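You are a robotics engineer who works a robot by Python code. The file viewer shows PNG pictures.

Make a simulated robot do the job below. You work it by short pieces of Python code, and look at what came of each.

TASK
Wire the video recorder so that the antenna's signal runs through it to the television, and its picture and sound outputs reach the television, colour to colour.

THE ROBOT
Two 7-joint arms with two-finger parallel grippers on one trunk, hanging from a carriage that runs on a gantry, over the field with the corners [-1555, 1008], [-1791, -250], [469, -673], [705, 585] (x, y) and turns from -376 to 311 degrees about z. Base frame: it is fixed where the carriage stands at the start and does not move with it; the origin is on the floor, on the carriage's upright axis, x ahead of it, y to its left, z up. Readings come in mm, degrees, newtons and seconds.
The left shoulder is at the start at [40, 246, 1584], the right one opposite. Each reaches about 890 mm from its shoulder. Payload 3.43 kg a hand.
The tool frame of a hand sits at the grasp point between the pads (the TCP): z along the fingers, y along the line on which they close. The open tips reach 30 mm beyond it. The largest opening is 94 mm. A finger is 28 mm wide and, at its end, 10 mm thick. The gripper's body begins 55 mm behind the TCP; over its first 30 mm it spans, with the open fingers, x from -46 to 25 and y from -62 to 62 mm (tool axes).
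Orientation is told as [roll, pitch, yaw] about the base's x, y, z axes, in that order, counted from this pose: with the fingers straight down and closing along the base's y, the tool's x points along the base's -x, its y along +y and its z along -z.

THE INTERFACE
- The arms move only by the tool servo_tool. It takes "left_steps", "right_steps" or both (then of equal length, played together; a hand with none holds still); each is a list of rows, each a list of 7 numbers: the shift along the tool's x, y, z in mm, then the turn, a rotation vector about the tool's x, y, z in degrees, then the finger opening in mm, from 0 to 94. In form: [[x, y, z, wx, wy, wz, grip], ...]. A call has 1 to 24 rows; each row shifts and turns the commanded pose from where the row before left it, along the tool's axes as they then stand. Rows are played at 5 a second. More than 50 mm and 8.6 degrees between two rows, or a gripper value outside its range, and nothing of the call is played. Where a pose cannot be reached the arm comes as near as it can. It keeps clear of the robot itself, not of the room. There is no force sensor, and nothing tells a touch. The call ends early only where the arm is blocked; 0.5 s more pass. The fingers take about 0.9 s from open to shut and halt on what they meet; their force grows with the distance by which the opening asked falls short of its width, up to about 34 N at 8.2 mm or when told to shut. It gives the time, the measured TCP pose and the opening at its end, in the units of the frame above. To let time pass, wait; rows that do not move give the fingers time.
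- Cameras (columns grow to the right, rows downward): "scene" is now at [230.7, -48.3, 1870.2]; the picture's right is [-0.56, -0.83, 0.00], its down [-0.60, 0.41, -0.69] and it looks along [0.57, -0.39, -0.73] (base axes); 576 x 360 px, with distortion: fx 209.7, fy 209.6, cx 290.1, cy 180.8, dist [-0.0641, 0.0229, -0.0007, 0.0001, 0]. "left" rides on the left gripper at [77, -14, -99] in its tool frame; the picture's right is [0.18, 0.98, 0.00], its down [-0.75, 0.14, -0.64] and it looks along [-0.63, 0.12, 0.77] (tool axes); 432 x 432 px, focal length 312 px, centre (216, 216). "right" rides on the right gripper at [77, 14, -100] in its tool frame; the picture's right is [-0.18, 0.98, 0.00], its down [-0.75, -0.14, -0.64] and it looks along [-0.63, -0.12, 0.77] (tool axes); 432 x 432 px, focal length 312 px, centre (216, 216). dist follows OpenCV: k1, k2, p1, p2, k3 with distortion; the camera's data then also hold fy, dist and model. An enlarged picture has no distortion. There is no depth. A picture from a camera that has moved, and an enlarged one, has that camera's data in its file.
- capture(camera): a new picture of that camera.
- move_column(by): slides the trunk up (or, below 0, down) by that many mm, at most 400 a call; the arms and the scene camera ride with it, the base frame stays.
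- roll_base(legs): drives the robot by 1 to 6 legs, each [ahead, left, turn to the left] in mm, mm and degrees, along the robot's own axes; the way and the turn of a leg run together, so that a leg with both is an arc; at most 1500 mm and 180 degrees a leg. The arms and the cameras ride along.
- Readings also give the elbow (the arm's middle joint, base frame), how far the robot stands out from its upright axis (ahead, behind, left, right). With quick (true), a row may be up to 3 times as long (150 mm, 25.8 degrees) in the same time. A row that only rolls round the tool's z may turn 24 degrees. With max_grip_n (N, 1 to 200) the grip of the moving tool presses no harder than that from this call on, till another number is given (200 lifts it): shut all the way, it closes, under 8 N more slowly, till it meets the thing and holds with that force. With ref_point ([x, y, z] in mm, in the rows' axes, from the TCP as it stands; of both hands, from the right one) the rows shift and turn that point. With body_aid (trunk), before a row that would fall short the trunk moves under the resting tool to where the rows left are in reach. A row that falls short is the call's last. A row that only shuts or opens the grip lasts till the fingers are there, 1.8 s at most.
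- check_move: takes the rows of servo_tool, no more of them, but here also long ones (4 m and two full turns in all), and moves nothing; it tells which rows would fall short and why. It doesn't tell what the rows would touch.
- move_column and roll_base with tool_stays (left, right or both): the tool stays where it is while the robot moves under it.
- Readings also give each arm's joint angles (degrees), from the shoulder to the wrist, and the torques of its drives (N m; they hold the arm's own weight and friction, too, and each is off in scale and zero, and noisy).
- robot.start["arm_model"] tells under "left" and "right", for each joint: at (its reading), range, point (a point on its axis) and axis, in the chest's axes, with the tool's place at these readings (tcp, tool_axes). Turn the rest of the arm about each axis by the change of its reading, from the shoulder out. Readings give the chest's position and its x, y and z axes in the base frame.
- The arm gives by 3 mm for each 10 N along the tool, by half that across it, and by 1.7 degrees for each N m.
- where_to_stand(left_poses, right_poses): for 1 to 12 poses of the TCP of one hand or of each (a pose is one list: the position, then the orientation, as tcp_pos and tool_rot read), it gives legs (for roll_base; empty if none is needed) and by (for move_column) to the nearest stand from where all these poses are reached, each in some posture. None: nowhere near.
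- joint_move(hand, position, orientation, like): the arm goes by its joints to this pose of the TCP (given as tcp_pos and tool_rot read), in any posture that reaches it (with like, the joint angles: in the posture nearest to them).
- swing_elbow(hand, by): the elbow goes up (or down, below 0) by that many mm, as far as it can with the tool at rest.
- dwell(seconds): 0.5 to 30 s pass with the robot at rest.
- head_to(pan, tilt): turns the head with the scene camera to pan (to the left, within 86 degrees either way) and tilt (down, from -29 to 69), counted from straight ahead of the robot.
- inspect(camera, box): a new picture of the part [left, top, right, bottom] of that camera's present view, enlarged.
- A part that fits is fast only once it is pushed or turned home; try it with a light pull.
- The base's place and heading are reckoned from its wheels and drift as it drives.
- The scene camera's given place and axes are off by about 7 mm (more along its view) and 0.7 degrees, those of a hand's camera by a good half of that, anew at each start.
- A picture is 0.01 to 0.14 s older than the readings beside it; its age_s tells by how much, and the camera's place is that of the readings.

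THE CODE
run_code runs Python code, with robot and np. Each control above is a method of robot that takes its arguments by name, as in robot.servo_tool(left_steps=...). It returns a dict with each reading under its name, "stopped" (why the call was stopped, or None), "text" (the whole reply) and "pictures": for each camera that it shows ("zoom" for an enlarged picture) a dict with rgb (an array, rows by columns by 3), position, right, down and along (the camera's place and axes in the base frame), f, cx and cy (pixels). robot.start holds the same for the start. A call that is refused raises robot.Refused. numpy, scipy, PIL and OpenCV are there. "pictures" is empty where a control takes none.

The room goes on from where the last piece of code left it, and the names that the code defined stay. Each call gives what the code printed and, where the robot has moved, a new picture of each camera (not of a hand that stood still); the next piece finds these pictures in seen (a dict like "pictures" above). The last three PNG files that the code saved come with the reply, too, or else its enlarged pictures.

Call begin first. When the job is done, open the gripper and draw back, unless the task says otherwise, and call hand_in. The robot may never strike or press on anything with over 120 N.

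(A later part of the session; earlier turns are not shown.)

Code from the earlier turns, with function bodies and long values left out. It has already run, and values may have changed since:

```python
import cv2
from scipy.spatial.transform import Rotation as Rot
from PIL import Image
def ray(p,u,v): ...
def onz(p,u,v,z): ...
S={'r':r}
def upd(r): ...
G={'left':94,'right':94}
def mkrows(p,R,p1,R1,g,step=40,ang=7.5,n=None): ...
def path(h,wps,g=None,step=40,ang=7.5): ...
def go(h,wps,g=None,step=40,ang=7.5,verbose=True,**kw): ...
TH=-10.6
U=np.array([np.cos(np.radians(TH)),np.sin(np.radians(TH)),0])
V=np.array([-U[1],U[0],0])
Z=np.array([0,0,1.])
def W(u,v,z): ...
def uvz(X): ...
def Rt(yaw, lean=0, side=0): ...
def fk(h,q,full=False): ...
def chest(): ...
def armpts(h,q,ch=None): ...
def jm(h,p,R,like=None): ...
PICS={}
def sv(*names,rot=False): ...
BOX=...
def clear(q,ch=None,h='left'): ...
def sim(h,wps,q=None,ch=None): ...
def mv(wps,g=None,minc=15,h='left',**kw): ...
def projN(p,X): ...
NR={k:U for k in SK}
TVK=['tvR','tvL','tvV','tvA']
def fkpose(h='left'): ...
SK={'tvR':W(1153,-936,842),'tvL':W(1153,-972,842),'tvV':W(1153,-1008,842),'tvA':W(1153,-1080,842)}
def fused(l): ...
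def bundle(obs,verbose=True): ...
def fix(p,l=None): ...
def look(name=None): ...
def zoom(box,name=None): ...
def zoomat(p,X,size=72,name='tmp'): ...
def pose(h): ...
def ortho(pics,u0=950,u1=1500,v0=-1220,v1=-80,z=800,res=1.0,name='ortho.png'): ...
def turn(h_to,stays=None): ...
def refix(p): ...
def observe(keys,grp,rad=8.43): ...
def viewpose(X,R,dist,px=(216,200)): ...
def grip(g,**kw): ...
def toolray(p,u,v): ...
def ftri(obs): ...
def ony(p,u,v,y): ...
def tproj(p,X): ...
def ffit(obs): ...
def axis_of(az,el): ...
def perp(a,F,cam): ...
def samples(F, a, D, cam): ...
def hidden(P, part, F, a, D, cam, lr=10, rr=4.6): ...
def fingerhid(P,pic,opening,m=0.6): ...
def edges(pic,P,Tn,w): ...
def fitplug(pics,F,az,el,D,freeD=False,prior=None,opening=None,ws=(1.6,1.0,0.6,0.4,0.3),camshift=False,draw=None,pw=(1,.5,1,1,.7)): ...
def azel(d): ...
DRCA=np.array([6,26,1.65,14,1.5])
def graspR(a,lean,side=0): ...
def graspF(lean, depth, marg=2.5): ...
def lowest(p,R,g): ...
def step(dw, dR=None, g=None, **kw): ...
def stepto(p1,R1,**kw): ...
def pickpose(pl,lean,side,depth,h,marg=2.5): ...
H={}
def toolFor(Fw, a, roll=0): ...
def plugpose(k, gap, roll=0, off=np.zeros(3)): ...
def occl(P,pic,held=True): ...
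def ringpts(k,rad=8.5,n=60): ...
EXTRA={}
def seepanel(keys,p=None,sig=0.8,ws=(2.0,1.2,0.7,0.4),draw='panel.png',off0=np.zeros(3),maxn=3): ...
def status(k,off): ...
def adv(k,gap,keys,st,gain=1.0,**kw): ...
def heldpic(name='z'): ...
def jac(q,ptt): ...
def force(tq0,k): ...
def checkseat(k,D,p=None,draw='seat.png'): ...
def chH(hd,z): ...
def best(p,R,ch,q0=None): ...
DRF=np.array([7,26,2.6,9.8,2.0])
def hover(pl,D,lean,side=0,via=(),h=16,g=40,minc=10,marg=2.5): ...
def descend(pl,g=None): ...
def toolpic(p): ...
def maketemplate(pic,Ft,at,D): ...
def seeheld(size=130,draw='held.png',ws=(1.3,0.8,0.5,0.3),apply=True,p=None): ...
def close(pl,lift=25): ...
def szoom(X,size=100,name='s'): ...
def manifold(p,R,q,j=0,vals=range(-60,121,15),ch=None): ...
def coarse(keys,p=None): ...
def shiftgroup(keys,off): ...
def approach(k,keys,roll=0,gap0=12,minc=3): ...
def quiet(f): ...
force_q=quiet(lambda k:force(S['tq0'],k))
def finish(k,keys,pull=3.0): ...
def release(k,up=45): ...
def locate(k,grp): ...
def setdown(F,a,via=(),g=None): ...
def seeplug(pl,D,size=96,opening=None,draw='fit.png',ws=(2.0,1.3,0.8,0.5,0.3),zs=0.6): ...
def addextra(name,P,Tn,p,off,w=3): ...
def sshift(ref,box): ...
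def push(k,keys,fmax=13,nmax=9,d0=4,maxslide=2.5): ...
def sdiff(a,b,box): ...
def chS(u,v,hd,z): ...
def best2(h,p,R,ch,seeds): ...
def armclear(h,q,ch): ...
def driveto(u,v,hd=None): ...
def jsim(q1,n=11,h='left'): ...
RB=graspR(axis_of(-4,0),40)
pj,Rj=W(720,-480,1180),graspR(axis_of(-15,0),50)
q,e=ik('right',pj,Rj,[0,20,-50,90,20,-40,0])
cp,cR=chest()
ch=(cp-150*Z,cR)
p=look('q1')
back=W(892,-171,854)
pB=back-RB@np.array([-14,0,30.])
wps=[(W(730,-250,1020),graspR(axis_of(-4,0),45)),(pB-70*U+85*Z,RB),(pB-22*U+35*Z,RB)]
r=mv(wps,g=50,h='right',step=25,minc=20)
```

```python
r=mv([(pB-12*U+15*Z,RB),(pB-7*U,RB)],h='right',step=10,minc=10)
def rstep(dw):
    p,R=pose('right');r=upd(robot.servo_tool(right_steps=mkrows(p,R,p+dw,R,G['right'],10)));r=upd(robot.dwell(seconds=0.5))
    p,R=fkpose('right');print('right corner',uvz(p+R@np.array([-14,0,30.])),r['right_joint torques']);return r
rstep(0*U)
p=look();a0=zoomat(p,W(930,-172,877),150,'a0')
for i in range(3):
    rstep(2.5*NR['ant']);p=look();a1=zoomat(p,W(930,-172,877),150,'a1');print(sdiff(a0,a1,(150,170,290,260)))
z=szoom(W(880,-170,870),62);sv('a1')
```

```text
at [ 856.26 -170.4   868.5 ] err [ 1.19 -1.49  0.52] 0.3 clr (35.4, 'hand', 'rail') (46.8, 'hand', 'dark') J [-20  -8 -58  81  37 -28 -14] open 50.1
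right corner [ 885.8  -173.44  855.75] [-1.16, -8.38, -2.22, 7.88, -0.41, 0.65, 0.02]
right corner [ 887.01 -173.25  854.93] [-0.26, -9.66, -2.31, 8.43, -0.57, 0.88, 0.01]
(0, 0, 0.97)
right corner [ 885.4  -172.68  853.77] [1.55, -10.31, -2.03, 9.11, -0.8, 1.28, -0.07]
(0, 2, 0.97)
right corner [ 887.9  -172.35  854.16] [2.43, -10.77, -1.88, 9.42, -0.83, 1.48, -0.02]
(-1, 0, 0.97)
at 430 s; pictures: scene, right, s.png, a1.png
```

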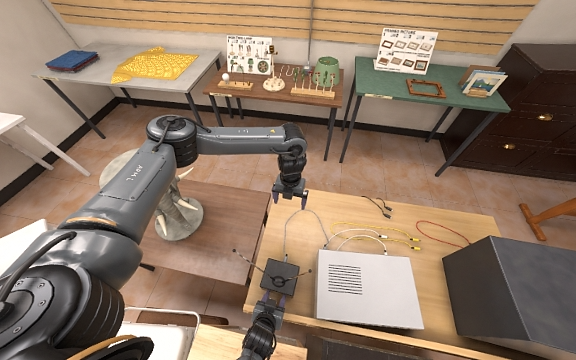

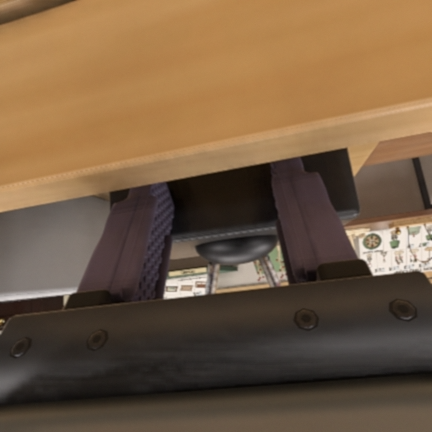

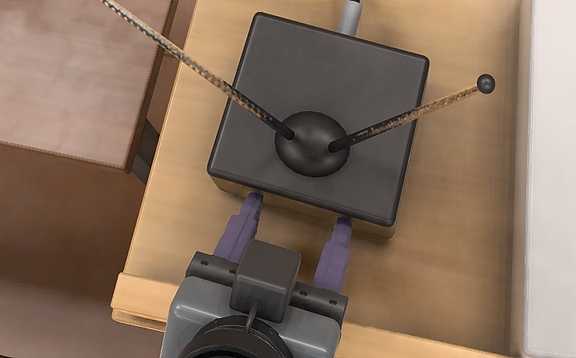

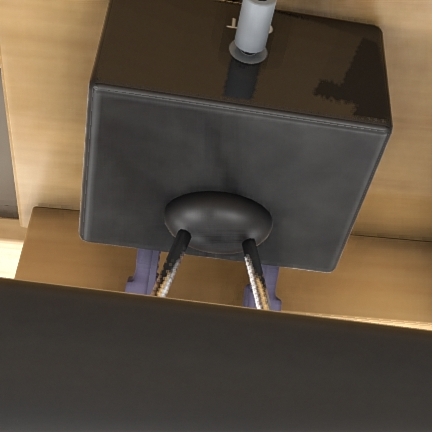

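```python
def seeseated(pl,k,D,opening,size=120):
    p=look();zp=zoomat(p,pl['F']-14*pl['a'],size,'last')
    f=fitplug([zp],pl['F'],*azel(pl['a']),D,prior=lambda F,a:[(F[2]-SK[k][2])/0.7,a[2]/0.03],opening=opening,draw='fit.png',ws=(2.5,1.5,.8,.5,.3),pw=(1,0,1,1,0))
    tp,R=zp['tcp'];f['Ft']=R.T@(f['F']-tp);f['at']=R.T@f['a'];d=f['F']-SK[k]
    print('plug gap/side/up',np.array([d@NR[k],d@np.cross(Z,NR[k]),d[2]]),'az %.1f el %.1f'%(f['az'],f['el']),'inl %.2f'%f['inl'],'tool',f['Ft'],f['at']);return f
pl=dict(F=SK['ant']+4*NR['ant'],a=-NR['ant'])
p1,R1=pickpose(pl,10,0,9,0,marg=3)
if mv([(p1+60*U+70*Z,R1),(p1+22*Z+4*U,R1)],g=40,minc=15,step=25):
    pl=seeseated(pl,'ant',DRF,40)
```

```text
at [1028.34 -181.55  884.44] err [ 1.53 -1.09  1.37] 0.3 clr (64.2, 'hand', 'rod') (64.5, 'hand', 'rod') J [  60   42 -103   86  -58  -10  -18] open 40.2
plug gap/side/up [ 1.52  0.5  -0.01] az 175.6 el 6.3 inl 0.87 tool [-22.02  -0.73  50.74] [-1.   -0.    0.06]
at 433 s; pictures: scene, left, fit.png
```

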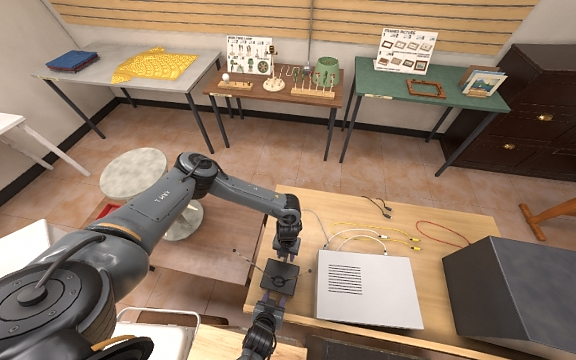

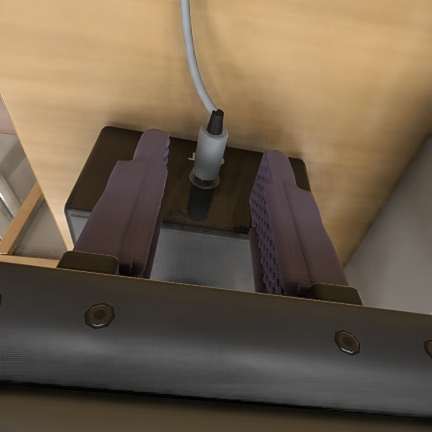

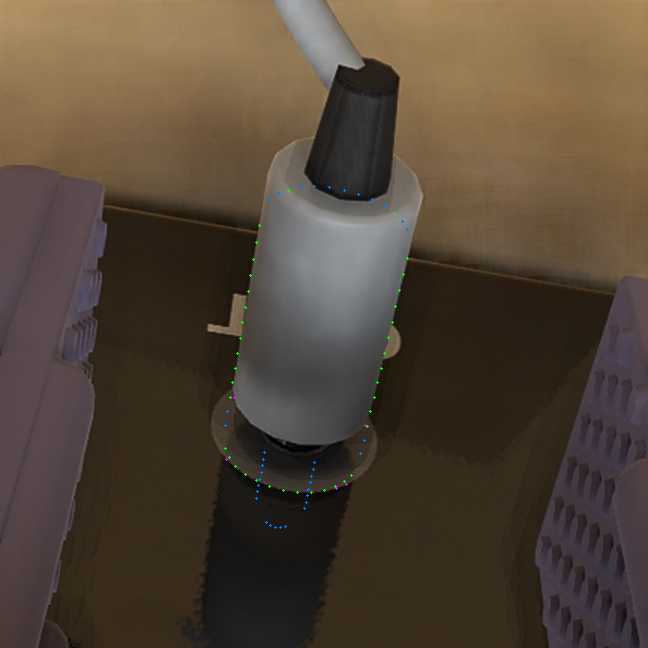

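```python
pl=dict(F=pl['F']+4.2*NR['ant']-0.6*Z,a=axis_of(175.6,6))
def seeseated(pl,k,D,opening,size=120,ws=(1.3,.8,.5,.3),sel=0.15):
    p=look();zp=zoomat(p,pl['F']-14*pl['a'],size,'last')
    f=fitplug([zp],pl['F'],*azel(pl['a']),D,prior=lambda F,a:[(F[2]+a[2]*((F-SK[k])@NR[k])-SK[k][2])/0.8,a[2]/sel],opening=opening,draw='fit.png',ws=ws,pw=(1,0,1,1,0))
    tp,R=zp['tcp'];f['Ft']=R.T@(f['F']-tp);f['at']=R.T@f['a'];d=f['F']-SK[k]
    print('plug gap/side/up',np.array([d@NR[k],d@np.cross(Z,NR[k]),d[2]]),'az %.1f el %.1f'%(f['az'],f['el']),'inl %.2f'%f['inl'],'tool',f['Ft'],f['at']);return f
pl=seeseated(pl,'ant',DRF,40)
```

```text
plug gap/side/up [ 6.68  0.33 -2.29] az 176.1 el 0.2 inl 1.00 tool [-16.52  -0.56  52.03] [-0.99  0.01  0.17]
at 434 s; pictures: scene, fit.png
```

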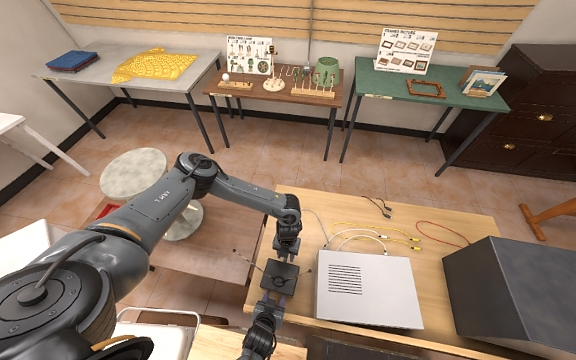

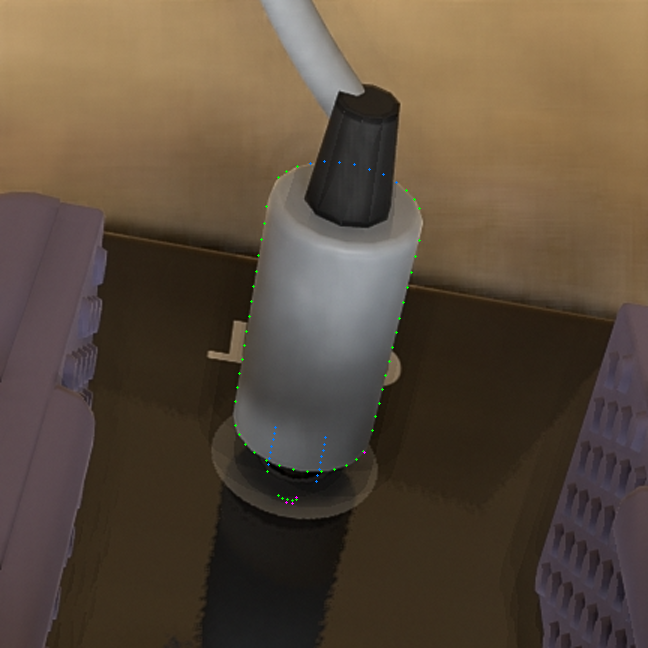

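```python
p=look();off=seepanel(['ant'],p=p,sig=1.5,off0=W(1,0,-1.5),ws=(1.5,.8,.4))
o,d=p['position'],SK['ant']+off-p['position'];X=o+d*(pl['F'][2]+0.2-o[2])/d[2];print('socket',uvz(X),'gap',(pl['F']-X)@NR['ant'])
SK['ant']=X
p1,R1=pickpose(pl,10,0,9,0,marg=3)
grip(24);look();stepto(p1+5*Z,R1);pl=seeseated(pl,'ant',DRF,24,sel=0.02)
p1,R1=pickpose(pl,10,0,9,0,marg=3);stepto(p1,R1);pl=seeseated(pl,'ant',DRF,24,sel=0.02);print(graspF(10,9,3))
```

```text
panel [('ant', 44)] off [ 3.47  0.2  -0.64] inl 0.98 sd [0.34 0.07 0.36]
socket [ 999.03 -178.47  836.  ] gap 4.541448154029247
step [ -3.17   0.9  -20.22] [0.03 0.1  0.31]
plug gap/side/up [ 4.35  0.04 -0.41] az 176.1 el 0.8 inl 0.96 tool [-17.28  -0.27  31.36] [-0.99 -0.    0.16]
step [-0.45  0.24 -4.91] [-0.05  0.02 -0.22]
plug gap/side/up [ 3.66 -0.62  0.12] az 176.1 el 0.7 inl 0.96 tool [-17.64   0.45  25.97] [-0.99  0.    0.16]
(array([-17.67,   0.  ,  26.45]), array([-0.98,  0.  ,  0.17]))
at 439 s; pictures: scene, left, panel.png, fit.png
```

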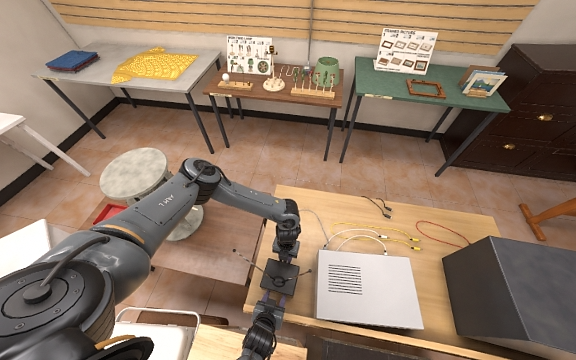

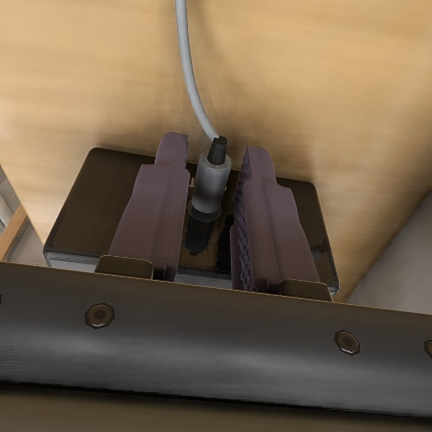

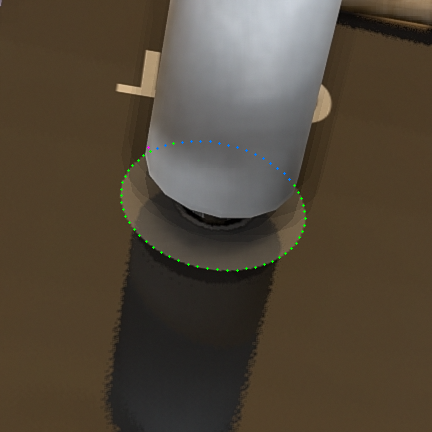

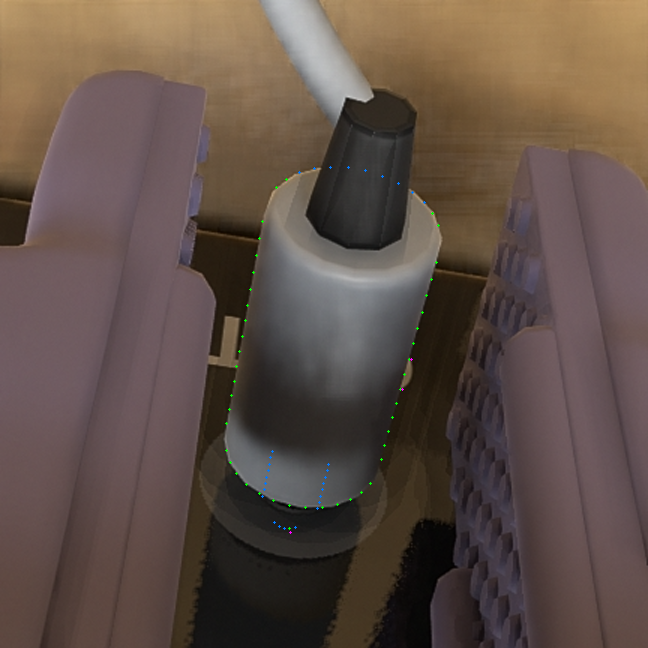

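```python
S['tq0']=np.array(S['r']['left_joint torques'])
H.pop('x',None);H.update(D=DRF,Ft=pl['Ft'].copy(),at=pl['at'].copy(),s=16);H['tm']=maketemplate(PICS['last'],pl['Ft'],pl['at'],[7,26,2.6,.01,.005])
print(grip(0));seeheld(p=look());print(force_q('ant'))
ims=[heldpic()['rgb']]
for d in (4,3,3,2.5,2.5):
    step(-d*NR['ant']);p=look();F=force_q('ant');tp,R=p['tcp'];ims.append(heldpic()['rgb'])
    print(d,'F',F,'barrel u',uvz(tp+R@H['Ft']),'right tq',S['r']['right_joint torques'][5])
    if F[0]>12.5:break
Image.fromarray(np.hstack([im[200:,120:320] for im in ims])).resize((400*len(ims),464)).save('z.png')
```

```text
12.5
  held shift [ 0.53 -0.05  0.38  0.16  0.14] tip [-26.77   0.49  28.01] n 42 inl 0.90 open 12.5
[0.02 0.31 0.62]
4 F [6.07 0.16 0.03] barrel u [1003.62 -178.83  835.98] right tq 1.66
3 F [ 8.66 -0.45  1.38] barrel u [1003.83 -178.97  836.61] right tq 1.78
3 F [ 8.33 -0.53 -1.99] barrel u [1000.14 -178.41  836.56] right tq 1.75
2.5 F [ 9.43 -0.39 -0.72] barrel u [ 998.64 -178.62  836.71] right tq 1.84
2.5 F [12.95 -0.35  0.8 ] barrel u [ 999.06 -178.43  836.5 ] right tq 1.98
at 445 s; pictures: scene, left, held.png
```

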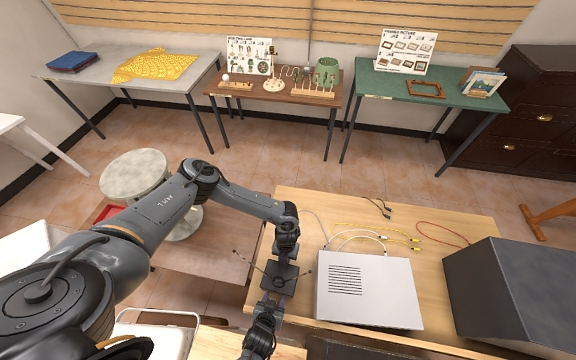

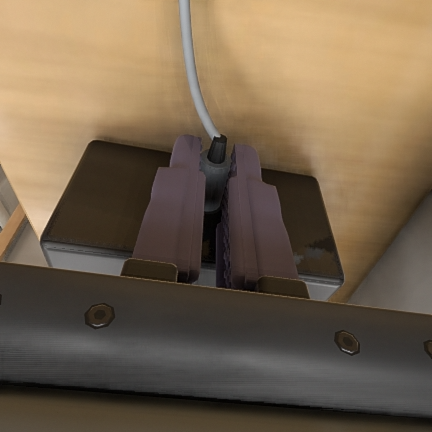

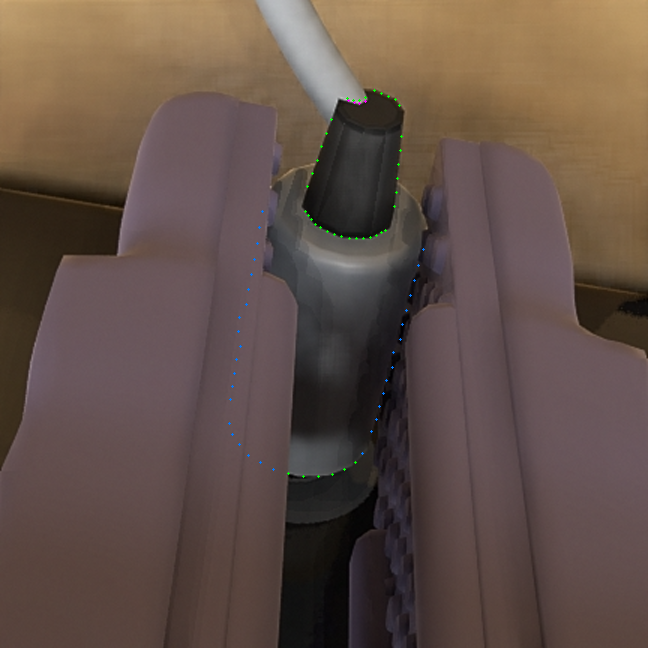

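```python
g_=[cv2.resize(im[230:400,130:300],None,fx=2,fy=2,interpolation=cv2.INTER_CUBIC) for im in ims]
Image.fromarray(np.clip(np.vstack([np.hstack(g_[:3]),np.hstack(g_[3:6])])*1.8,0,255).astype(np.uint8)).save('seq.png')
```

```text
at 445 s; pictures: seq.png
```

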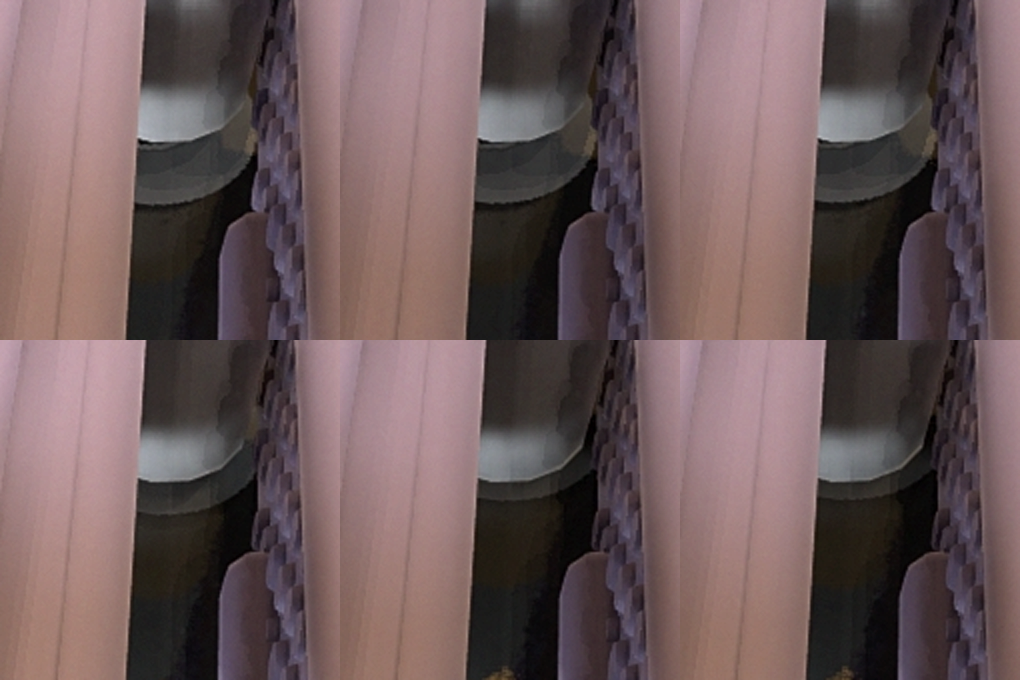

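```python
step(5*NR['ant']);rstep(-6*NR['ant']);step(5*NR['ant']);look();print(force_q('ant'))
rstep(-8*NR['ant'])
a0=heldpic()['rgb'];step(2.5*NR['ant']);look();print('pull',force_q('ant'));a1=heldpic()['rgb'];step(-3*NR['ant'])
release('ant')
r=mv([(pB-22*U+35*Z,RB),(pB-90*U+100*Z,RB)],h='right',step=20,minc=10)
mv([(W(1120,-180,960),Rt(-184,0))],g=94);p=look();zz=zoomat(p,SK['ant']+15*NR['ant'],90,'z')
Image.fromarray(np.hstack([a0,a1,zz['rgb']])).save('seq.png')
```

```text
right corner [ 884.94 -172.89  855.46] [-0.95, -8.93, -2.13, 7.91, -0.4, 0.63, 0.04]
[-2.41  0.89 -0.45]
right corner [ 876.88 -172.86  853.89] [-1.65, -8.3, -2.19, 7.93, -0.41, 0.64, 0.05]
pull [-5.73  1.53  0.14]
at [ 772.32 -168.2   971.  ] err [0.26 0.71 3.02] 0.6 clr (70.6, 'hand', 'rail') (174.0, 'hand', 'dark') J [-30   3 -69 108  54 -34 -29] open 50.2
at [1119.97 -179.69  960.84] err [-0.03  0.31  0.84] 0.2 clr (108.4, 'hand', 'vcr') (135.6, 'hand', 'vcr') J [ 68  48 -99  89 -65 -14 -20] open 93.9
at 459 s; pictures: scene, right, left, seq.png
```

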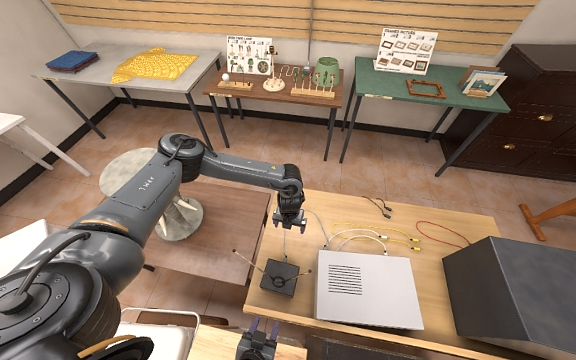

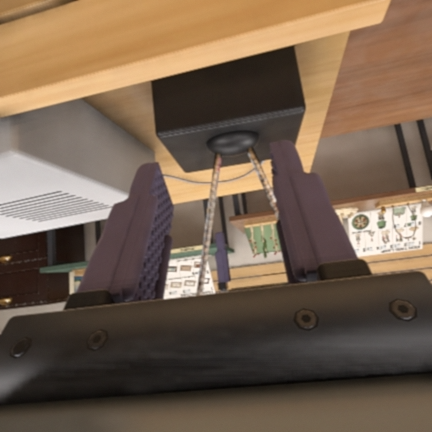

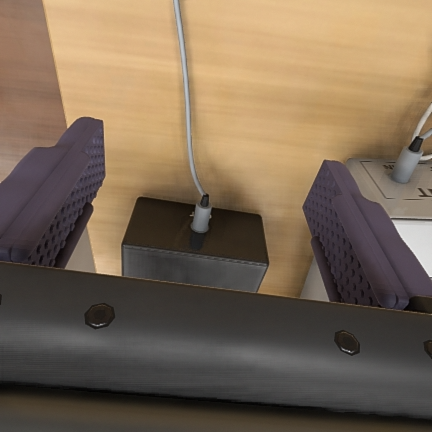

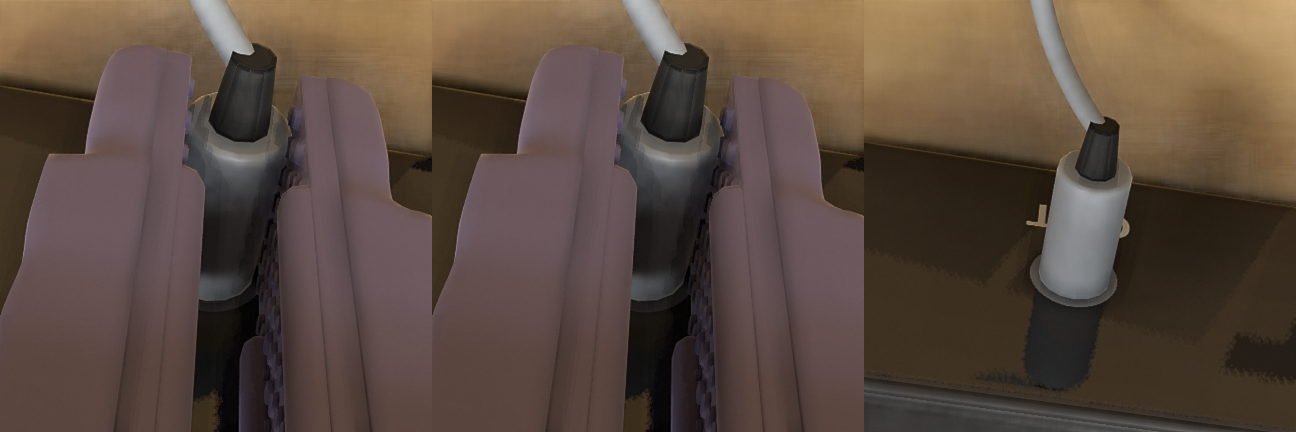

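```python
r=mv([(W(720,-250,1020),graspR(axis_of(-4,0),45)),(W(719,-480,1031),graspR(axis_of(-15,0),50))],h='right',step=30,minc=30)
mv([(W(1200,-200,1060),Rt(-184,0))])
r=upd(robot.move_column(by=150))
qp=np.array([75,69,-75,106,-45,70,-42.]);cp,cR=chest();p_,R_=fk('right',qp);jsim(qp,5,'right')
r=jm('right',cp+cR@p_,cR@R_,qp)
cp,cR=chest()
print([clear(S['r']['left_joint angles'],(cp-d*V,cR)) for d in (0,100,200,300,400)],[clear(S['r']['right_joint angles'],(cp-d*V,cR),'right') for d in (0,200,400)])
```

```text
at [ 716.74 -477.91 1031.7 ] err [-2.26  2.09  0.7 ] 0.4 clr (155.8, 'hand', 'dark') (-3.5, 'hand', 'rod') J [-25  53 -47 136  33 -39  19] open 50.2
at [1199.89 -197.58 1059.81] err [-0.11  2.42 -0.19] 0.2 clr (157.9, 'upper', 'rod') (166.8, 'upper', 'rod') J [ 81  45 -97  80 -75  -4 -25] open 93.9
[ 717. -477. 1181.] [ 0.74 -0.2  -0.65] (245.8, 'hand', 'rod')
[ 832. -462. 1259.] [ 0.96  0.16 -0.25] (205.3, 'hand', 'rod')
[ 864. -454. 1321.] [ 0.79  0.6  -0.1 ] (232.4, 'hand', 'rod')
[ 844. -494. 1387.] [ 0.48  0.87 -0.14] (321.1, 'hand', 'rod')
[ 796. -561. 1497.] [ 0.22  0.96 -0.15] (436.1, 'wrist', 'tv')
right jm None [ 796.36 -559.76 1495.7 ] err [ 0.12  1.1  -0.91] 0.1 J [73.7, 68.5, -72.9, 105.7, -47.0, 69.8, -43.0] t 470.5
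[(248.4, 'hand', 'rod'), (250.6, 'hand', 'rod'), (272.5, 'hand', 'rod'), (297.7, 'upper', 'rod'), (285.4, 'hand', 'tv')] [(435.6, 'wrist', 'tv'), (396.2, 'hand', 'tv'), (395.9, 'hand', 'tv')]
at 471 s; pictures: scene, right, left
```

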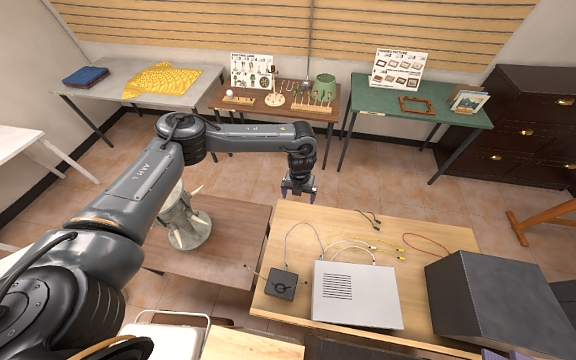

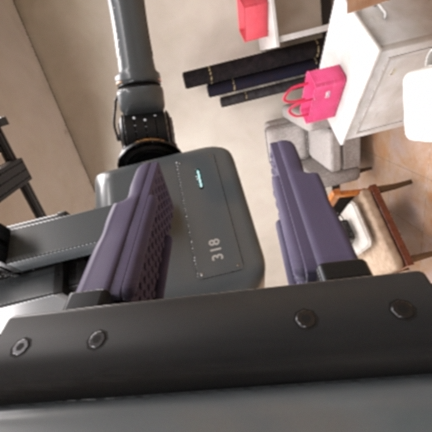

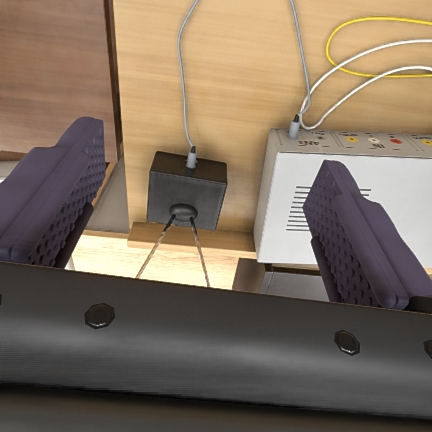

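```python
def mv(wps,g=None,minc=15,h='left',**kw):
    w,e,q=sim(h,wps)
    rows,_,_=path(h,wps,None,2000,170);c=robot.check_move(**{h+'_steps':rows})
    if 'every' not in c['text'] or w[0]<minc:
        print('NOT MOVED',w,e,q,c['text']);return None
    r=go(h,wps,g,verbose=False,**kw);p,R=pose(h)
    _,p1,R1=path(h,wps)
    print('at',uvz(p),'err',uvz(p-p1),round(np.degrees(Rot.from_matrix(R.T@R1).magnitude()),1),'clr',w,clear(r[h+'_joint angles'],None,h),'J',np.round(r[h+'_joint angles']).astype(int),'open',r[h+'_opening'])
    return r
driveto(579,-570)
H.update(D=DRCA,Ft=graspF(22,5.4)[0],at=graspF(22,5.4)[1])
red=dict(F=W(1223,-1022,806.4),a=axis_of(-105,0))
tg={'redpick':pickpose(red,22,0,5.4,0),'redpick10':pickpose(red,10,0,5.4,0),'vR':plugpose('vR',-10),'aO':plugpose('aO',-10),'tvR':plugpose('tvR',0),'tvV':plugpose('tvV',0,5)}
H['D']=None
for n,(p_,R_) in tg.items():
    print(n,uvz(p_-190*R_[:,2]))
    for hd,zc in [(-70,1330),(-85,1330),(-85,1370),(-100,1330)]:
        ch=chS(579,-570,hd,zc);b=best2('left',p_,R_,ch,([30,80,-90,50,-20,45,0],[70,70,-100,55,-60,25,-30]));print('  ',hd,zc,[(q,armclear('left',q,ch)) for c,q in b])
```

```text
None [ 574.29 -571.31 1599.9 ] [456.8, -671.7, -45.2]
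redpick [1248.34 -927.44 1010.22]
   -70 1330 [([63, 39, -85, 31, -49, 15, 49], (32, 'tv')), ([60, 37, -73, 26, -54, 9, 39], (29, 'tv'))]
   -85 1330 [([45, 68, -73, 58, -41, 11, 60], (44, 'tv')), ([45, 68, -74, 58, -41, 12, 60], (42, 'tv'))]
   -85 1370 [([43, 62, -73, 49, -39, 13, 56], (42, 'tv')), ([40, 61, -67, 48, -41, 12, 53], (40, 'tv'))]
   -100 1330 [([30, 88, -86, 71, -13, 19, 81], (31, 'tv')), ([52, 88, -109, 71, -12, 19, 82], (32, 'tv'))]
redpick10 [1237.1  -969.37 1020.09]
   -70 1330 [([70, 25, -125, 17, -44, 36, 70], (0, 'tv')), ([70, 25, -125, 16, -44, 37, 69], (5, 'tv'))]
   -85 1330 [([56, 60, -81, 47, -55, 7, 57], (37, 'tv')), ([54, 59, -77, 46, -56, 6, 55], (33, 'tv'))]
   -85 1370 [([54, 53, -83, 36, -51, 11, 54], (32, 'tv')), ([51, 52, -73, 34, -55, 7, 48], (32, 'tv'))]
   -100 1330 [([35, 83, -79, 65, -38, 15, 73], (23, 'tv')), ([50, 83, -97, 65, -35, 16, 76], (24, 'tv'))]
vR [1197.91 -620.22 1040.52]
   -70 1330 [([38, 91, -81, 100, -50, 16, -9], (126, 'vcr')), ([64, 91, -107, 100, -51, 15, -10], (124, 'vcr'))]
   -85 1330 [([25, 106, -96, 106, -20, 22, -2], (123, 'vcr')), ([67, 110, -123, 104, -40, 18, -12], (123, 'vcr'))]
   -85 1370 [([24, 99, -98, 100, -17, 21, -2], (121, 'vcr')), ([63, 102, -128, 99, -29, 19, -8], (123, 'vcr'))]
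   -100 1330 [([25, 108, -125, 104, 11, 25, 5], (122, 'vcr')), ([55, 119, -136, 104, -15, 25, -8], (125, 'vcr'))]
aO [1179.27 -373.66 1040.52]
   -70 1330 [([18, 108, -103, 103, -13, 24, -22], (120, 'vcr')), ([61, 115, -127, 102, -39, 19, -35], (114, 'vcr'))]
   -85 1330 [([13, 100, -134, 98, 28, 25, -7], (114, 'vcr')), ([19, 101, -139, 98, 25, 25, -9], (115, 'vcr'))]
   -85 1370 [([-2, 91, -124, 91, 35, 22, -1], (118, 'vcr')), ([14, 91, -139, 91, 34, 22, -2], (114, 'vcr'))]
   -100 1330 [([-43, 74, -110, 81, 68, 14, 12], (112, 'vcr')), ([-36, 73, -121, 80, 71, 12, 14], (118, 'vcr'))]
tvR [1257.21 -942.03 1040.06]
   -70 1330 [([79, 32, -139, 34, -45, 57, 0], (28, 'tv')), ([77, 30, -135, 28, -51, 58, -7], (31, 'tv'))]
   -85 1330 [([70, 62, -107, 50, -63, 36, -16], (50, 'tv')), ([67, 61, -100, 47, -67, 33, -19], (51, 'tv'))]
   -85 1370 [([67, 57, -114, 44, -53, 42, -12], (45, 'tv')), ([63, 55, -104, 38, -62, 38, -20], (49, 'tv'))]
   -100 1330 [([42, 86, -85, 65, -52, 36, -9], (47, 'tv')), ([59, 86, -105, 65, -49, 38, -7], (49, 'tv'))]
tvV [1256.08 -996.49 1039.37]
   -70 1330 []
   -85 1330 [([75, 51, -122, 38, -50, 49, -7], (38, 'tv')), ([71, 49, -114, 31, -58, 47, -16], (42, 'tv'))]
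   -85 1370 [([69, 46, -127, 30, -38, 55, 0], (35, 'tv')), ([66, 44, -123, 25, -44, 55, -6], (29, 'tv'))]
   -100 1330 [([54, 78, -93, 53, -53, 39, -12], (47, 'tv')), ([56, 78, -96, 53, -52, 39, -11], (48, 'tv'))]
at 473 s; pictures: scene, right, left
```

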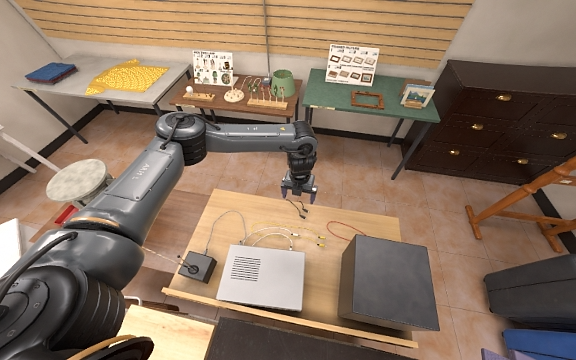

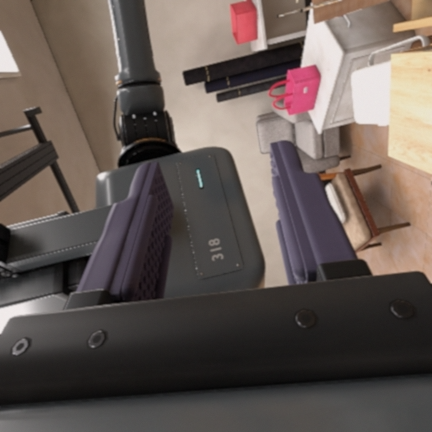

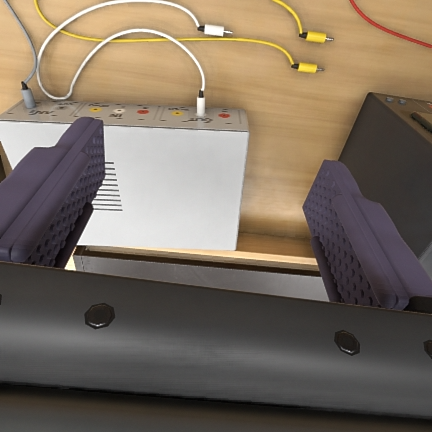

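```python
def turnto(hd,stays='left'):
    for i in range(3):
        if abs(hd+TH-S['r']['robot x, y, heading'][2])<2:break
        turn(hd,stays)
mv([(W(1260,-700,1290),Rt(-140,5))])
turnto(-86)
cp,cR=chest();dz=1340-cp[2];print(clear(S['r']['left_joint angles'],(cp+dz*Z,cR)),clear(S['r']['right_joint angles'],(cp+dz*Z,cR),'right'))
if clear(S['r']['left_joint angles'],(cp+dz*Z,cR))[0]>50:
    r=upd(robot.move_column(by=float(dz)))
    if mv([(W(1235,-800,1000),Rt(-110,-5,-15))]): p=look('t0');zoom([60,130,260,300],'t0z');sv('t0z')
```

```text
at [1259.94 -697.98 1288.24] err [-0.06  2.02 -1.76] 0.3 clr (296.0, 'hand', 'tv') (324.8, 'hand', 'tv') J [  97   26 -115   59  -72   12   20] open 93.9
None [457.6, -666.6, -95.9] [1261.35 -692.85 1287.91] [93.0, 118.3, -98.5, 102.8, -83.0, -7.1, 20.1] []
(143.7, 'hand', 'tv') (326.6, 'hand', 'dark')
at [1232.44 -800.78 1000.83] err [-2.56 -0.78  0.83] 0.1 clr (61.6, 'hand', 'tv') (59.7, 'hand', 'tv') J [  89  110 -105   99  -62    7   55] open 93.9
at 489 s; pictures: scene, right, left, t0z.png
```

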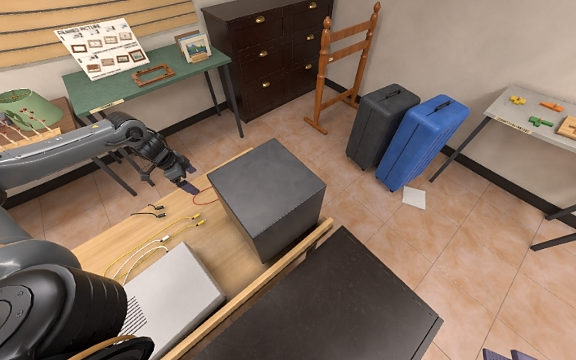

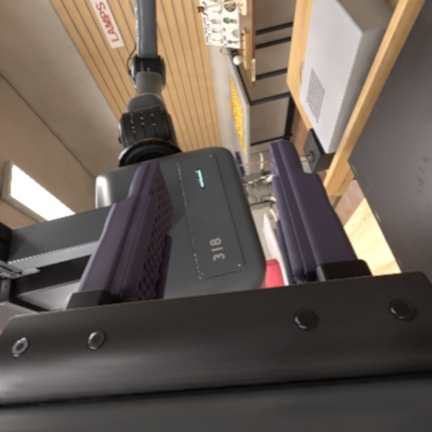

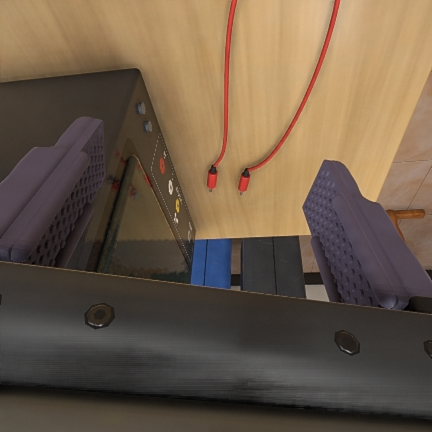

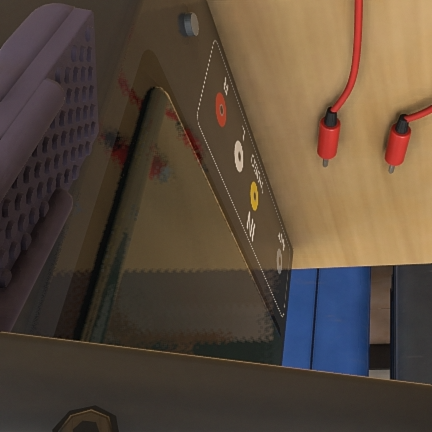

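```python
nr=NR['tvV'];O=SK['tvV']
def edgeline(p,u,v):
    o,d=ray(p,u,v);on=(o-O)@nr;dn=d@nr
    return on,o[2],dn,d[2]
PICS['a9zc']=refix(PICS['a9z']);PICS['a10zc']=refix(PICS['a10z'])
for nm,uvs in [('t0z',[(170,98),(230,225),(272,318)]),('a9zc',[(85,284),(300,337)]),('a10zc',[(30,311),(255,331)])]:
    for uv in uvs:
        on,oz,dn,dz=edgeline(PICS[nm],*uv);print(nm,[round(oz+dz*(k-on)/dn,1) for k in (0,4,8,12)])
p=look();o=coarse(['tvR','tvL'],p) if False else None
print([ (k,projN(PICS['t0z'],SK[k])) for k in TVK])
```

```text
t0z [np.float64(880.6), np.float64(888.2), np.float64(895.8), np.float64(903.4)]
t0z [np.float64(878.9), np.float64(886.6), np.float64(894.2), np.float64(901.9)]
t0z [np.float64(879.3), np.float64(887.0), np.float64(894.6), np.float64(902.3)]
a9zc [np.float64(887.4), np.float64(889.4), np.float64(891.4), np.float64(893.4)]
a9zc [np.float64(886.3), np.float64(888.3), np.float64(890.4), np.float64(892.4)]
a10zc [np.float64(883.7), np.float64(886.1), np.float64(888.5), np.float64(890.9)]
a10zc [np.float64(883.2), np.float64(885.6), np.float64(888.0), np.float64(890.5)]
[('tvR', array([220.72, 110.28])), ('tvL', array([238.89, 157.02])), ('tvV', array([254.38, 196.88])), ('tvA', array([278.8 , 261.36]))]
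at 490 s; pictures: scene
```

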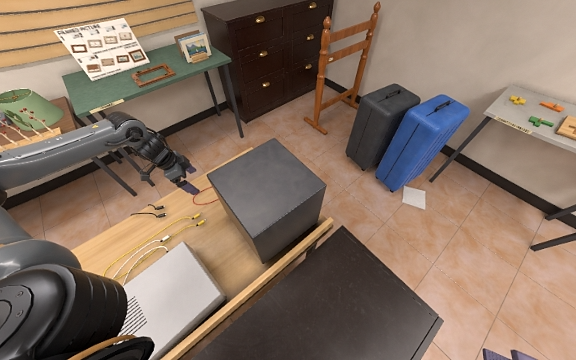

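```python
BOX['tv']=([853,-1140,790],[1149,-846,1050])
p=PICS['t0z'];t_=onz(p,390,173,806.4);b_=onz(p,404,118,806.4);a=(t_-b_)/np.linalg.norm(t_-b_);print(uvz(t_),uvz(b_),azel(a))
pl=dict(F=t_-14*a,a=a)
for sd_ in (4,-4): print(uvz(graspR(a,15,sd_)[:,2]))
pl=hover(pl,DRCA,15,side=-3,via=[(W(1260,-900,960),graspR(a,15,-3))],minc=8)
```

```text
[ 1221.42 -1033.59   806.4 ] [1233.84 -985.57  806.4 ] (np.float64(-104.49917138372562), np.float64(0.0))
[ 0.   -0.27 -0.96]
[-0.13 -0.23 -0.96]
clearance at grasp ((23.7, 'hand', 'tv'), np.float64(0.0), array([  66.6 ,   61.84, -110.76,   49.99,  -35.93,   24.08,   72.28]))
at [1233.92 -995.71  850.65] err [1.61 1.67 0.14] 0.2 clr (23.7, 'hand', 'tv') (25.0, 'hand', 'tv') J [  68   64 -110   53  -38   23   71] open 40.1
plug [ 1225.73 -1021.74   805.34] az -104.2 el -0.2 n 55 inl 0.98 tool [-13.79   1.21  50.78] [-0.96  0.    0.27]
at 493 s; pictures: scene, left, fit.png
```

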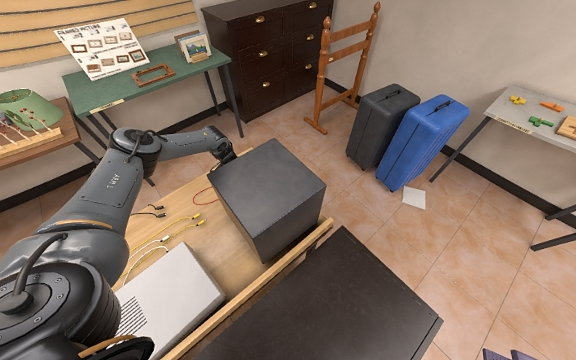

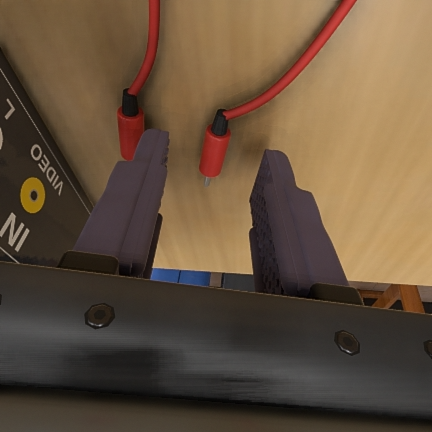

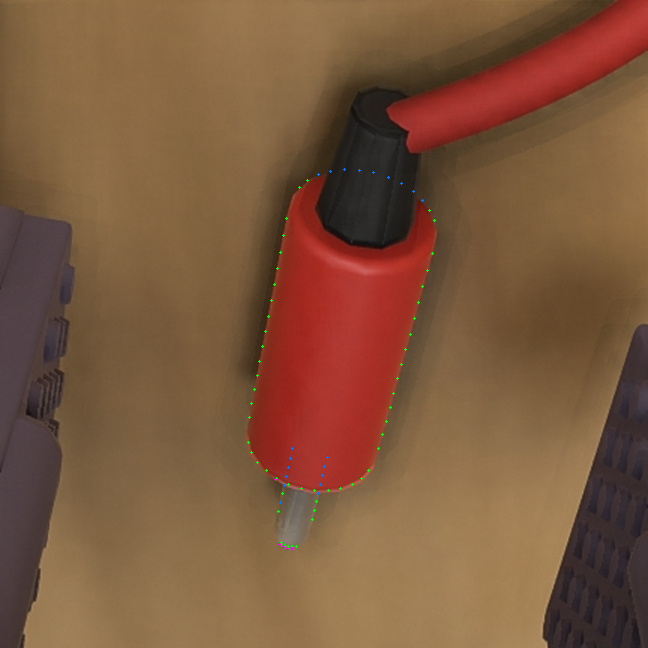

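```python
seeplug.__defaults__=(96,None,'fit.png',(2.0,1.3,0.8,0.5,0.3),0.18)
pl=descend(pl);close(pl,lift=25)
```

```text
step [ -0.6   -2.8  -13.26] [ 0.17 -0.21  0.23]
plug [ 1226.08 -1019.79   805.89] az -104.2 el 0.0 n 54 inl 0.93 tool [-12.8    1.11  34.48] [-0.97 -0.    0.26]
step [ 1.61  2.2  -1.93] [-0.08 -0.03 -0.12]
plug [ 1225.75 -1020.18   806.2 ] az -104.2 el -0.1 n 54 inl 0.91 tool [-16.45  -0.3   33.94] [-0.97 -0.    0.26]
want (array([-15.69,   0.  ,  33.34]), array([-0.97,  0.  ,  0.26]))
opening 10.1
  held shift [-0.32  0.74 -0.38 -0.02  0.25] tip [-30.3    0.57  37.19] n 37 inl 0.92 open 10.1
  held shift [-0.12  0.73 -0.67 -0.04  0.59] tip [-30.1    0.75  36.88] n 38 inl 0.87 open 10.1
at 500 s; pictures: scene, left, fit.png, held.png
```

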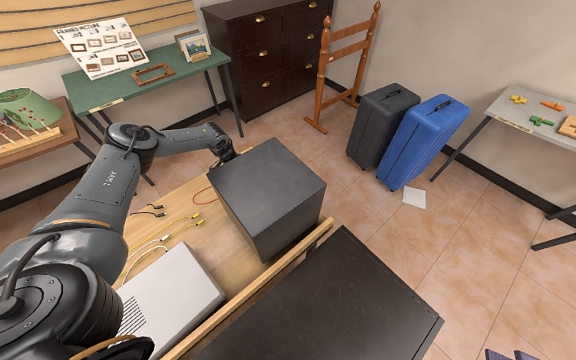

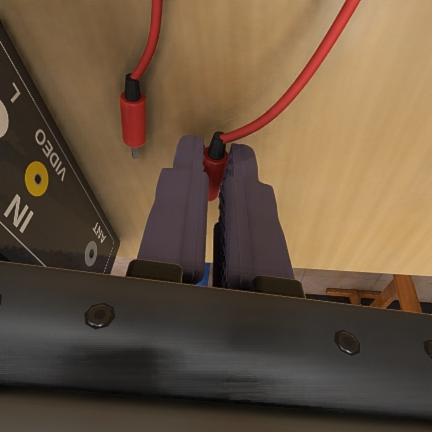

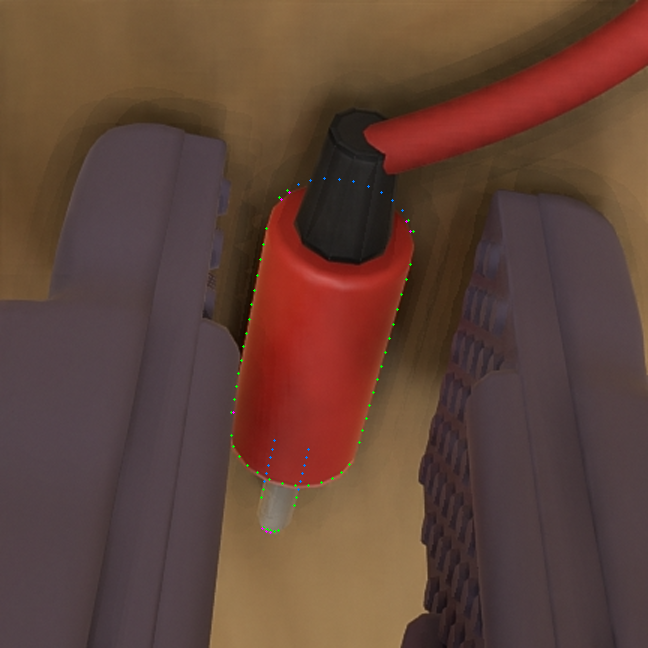

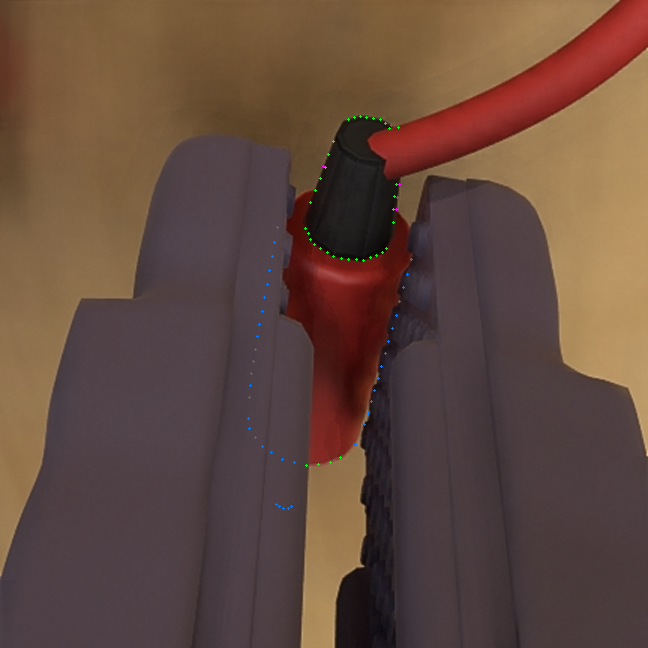

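```python
p,R=pose('left')
if mv([(W(1280,-950,900),R),(W(1390,-850,1080),graspR(axis_of(-100,0),25))],step=20,minc=15):
    r=upd(robot.move_column(by=250));print(uvz(pose('left')[0]))
    r=upd(robot.head_to(pan=62,tilt=52))
    z=szoom(W(1280,-900,950),110)
```

```text
at [1389.46 -851.23 1080.73] err [-0.54 -1.23  0.73] 0.2 clr (48.6, 'hand', 'tv') (200.6, 'hand', 'tv') J [ 96  91 -97  50 -74  22  36] open 10.1
[1390.46 -852.41 1332.21]
at 510 s; pictures: scene, right, left, s.png
```

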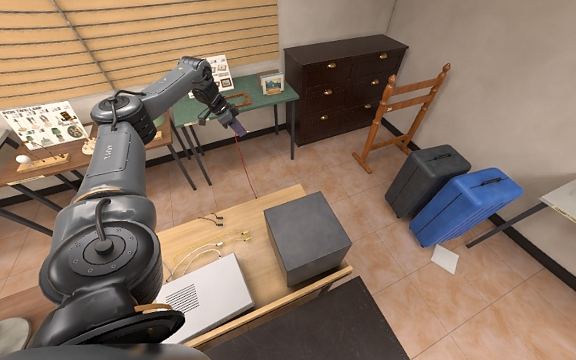

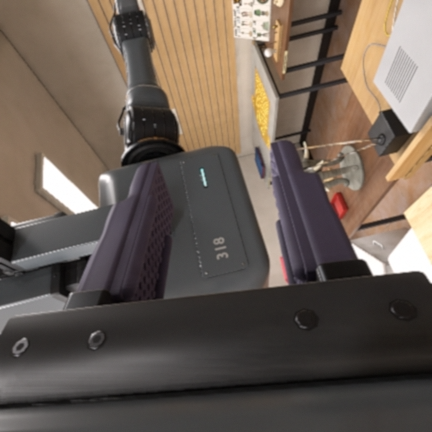

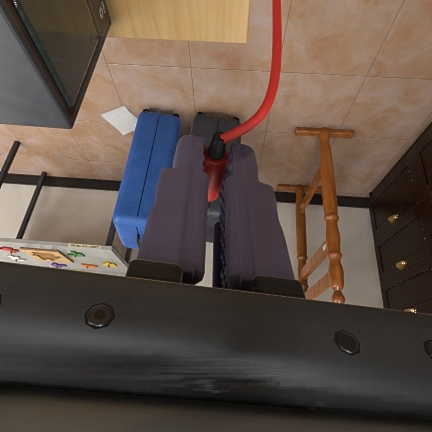

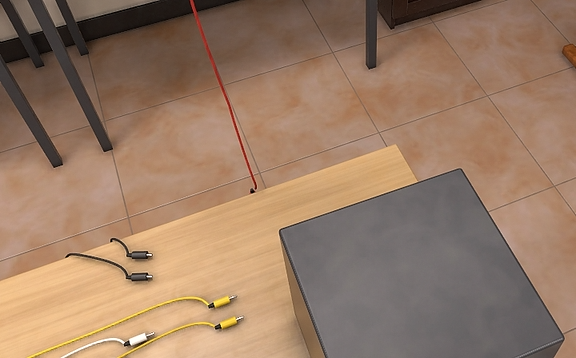

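```python
mv([(W(1390,-850,1420),graspR(axis_of(-100,0),35))],step=12)
z=szoom(W(1330,-880,900),80,'s1')
mv([(W(1290,-930,1420),graspR(axis_of(-105,0),35))],step=8)
upd(robot.dwell(seconds=1.5))
z=szoom(W(1300,-900,900),80)
o,d=ray(z,288,180)
```

```text
at [1389.59 -848.66 1419.7 ] err [-0.41  1.34 -0.3 ] 0.2 clr (410.7, 'hand', 'tv') (436.3, 'upper', 'rod') J [ 71  96 -61  52 -80  25  35] open 10.1
at [1289.64 -930.57 1419.27] err [-0.36 -0.57 -0.73] 0.3 clr (411.2, 'hand', 'tv') (409.4, 'hand', 'tv') J [ 68  99 -61  79 -68  23  57] open 10.1
at 521 s; pictures: scene, left, s1.png, s.png
```

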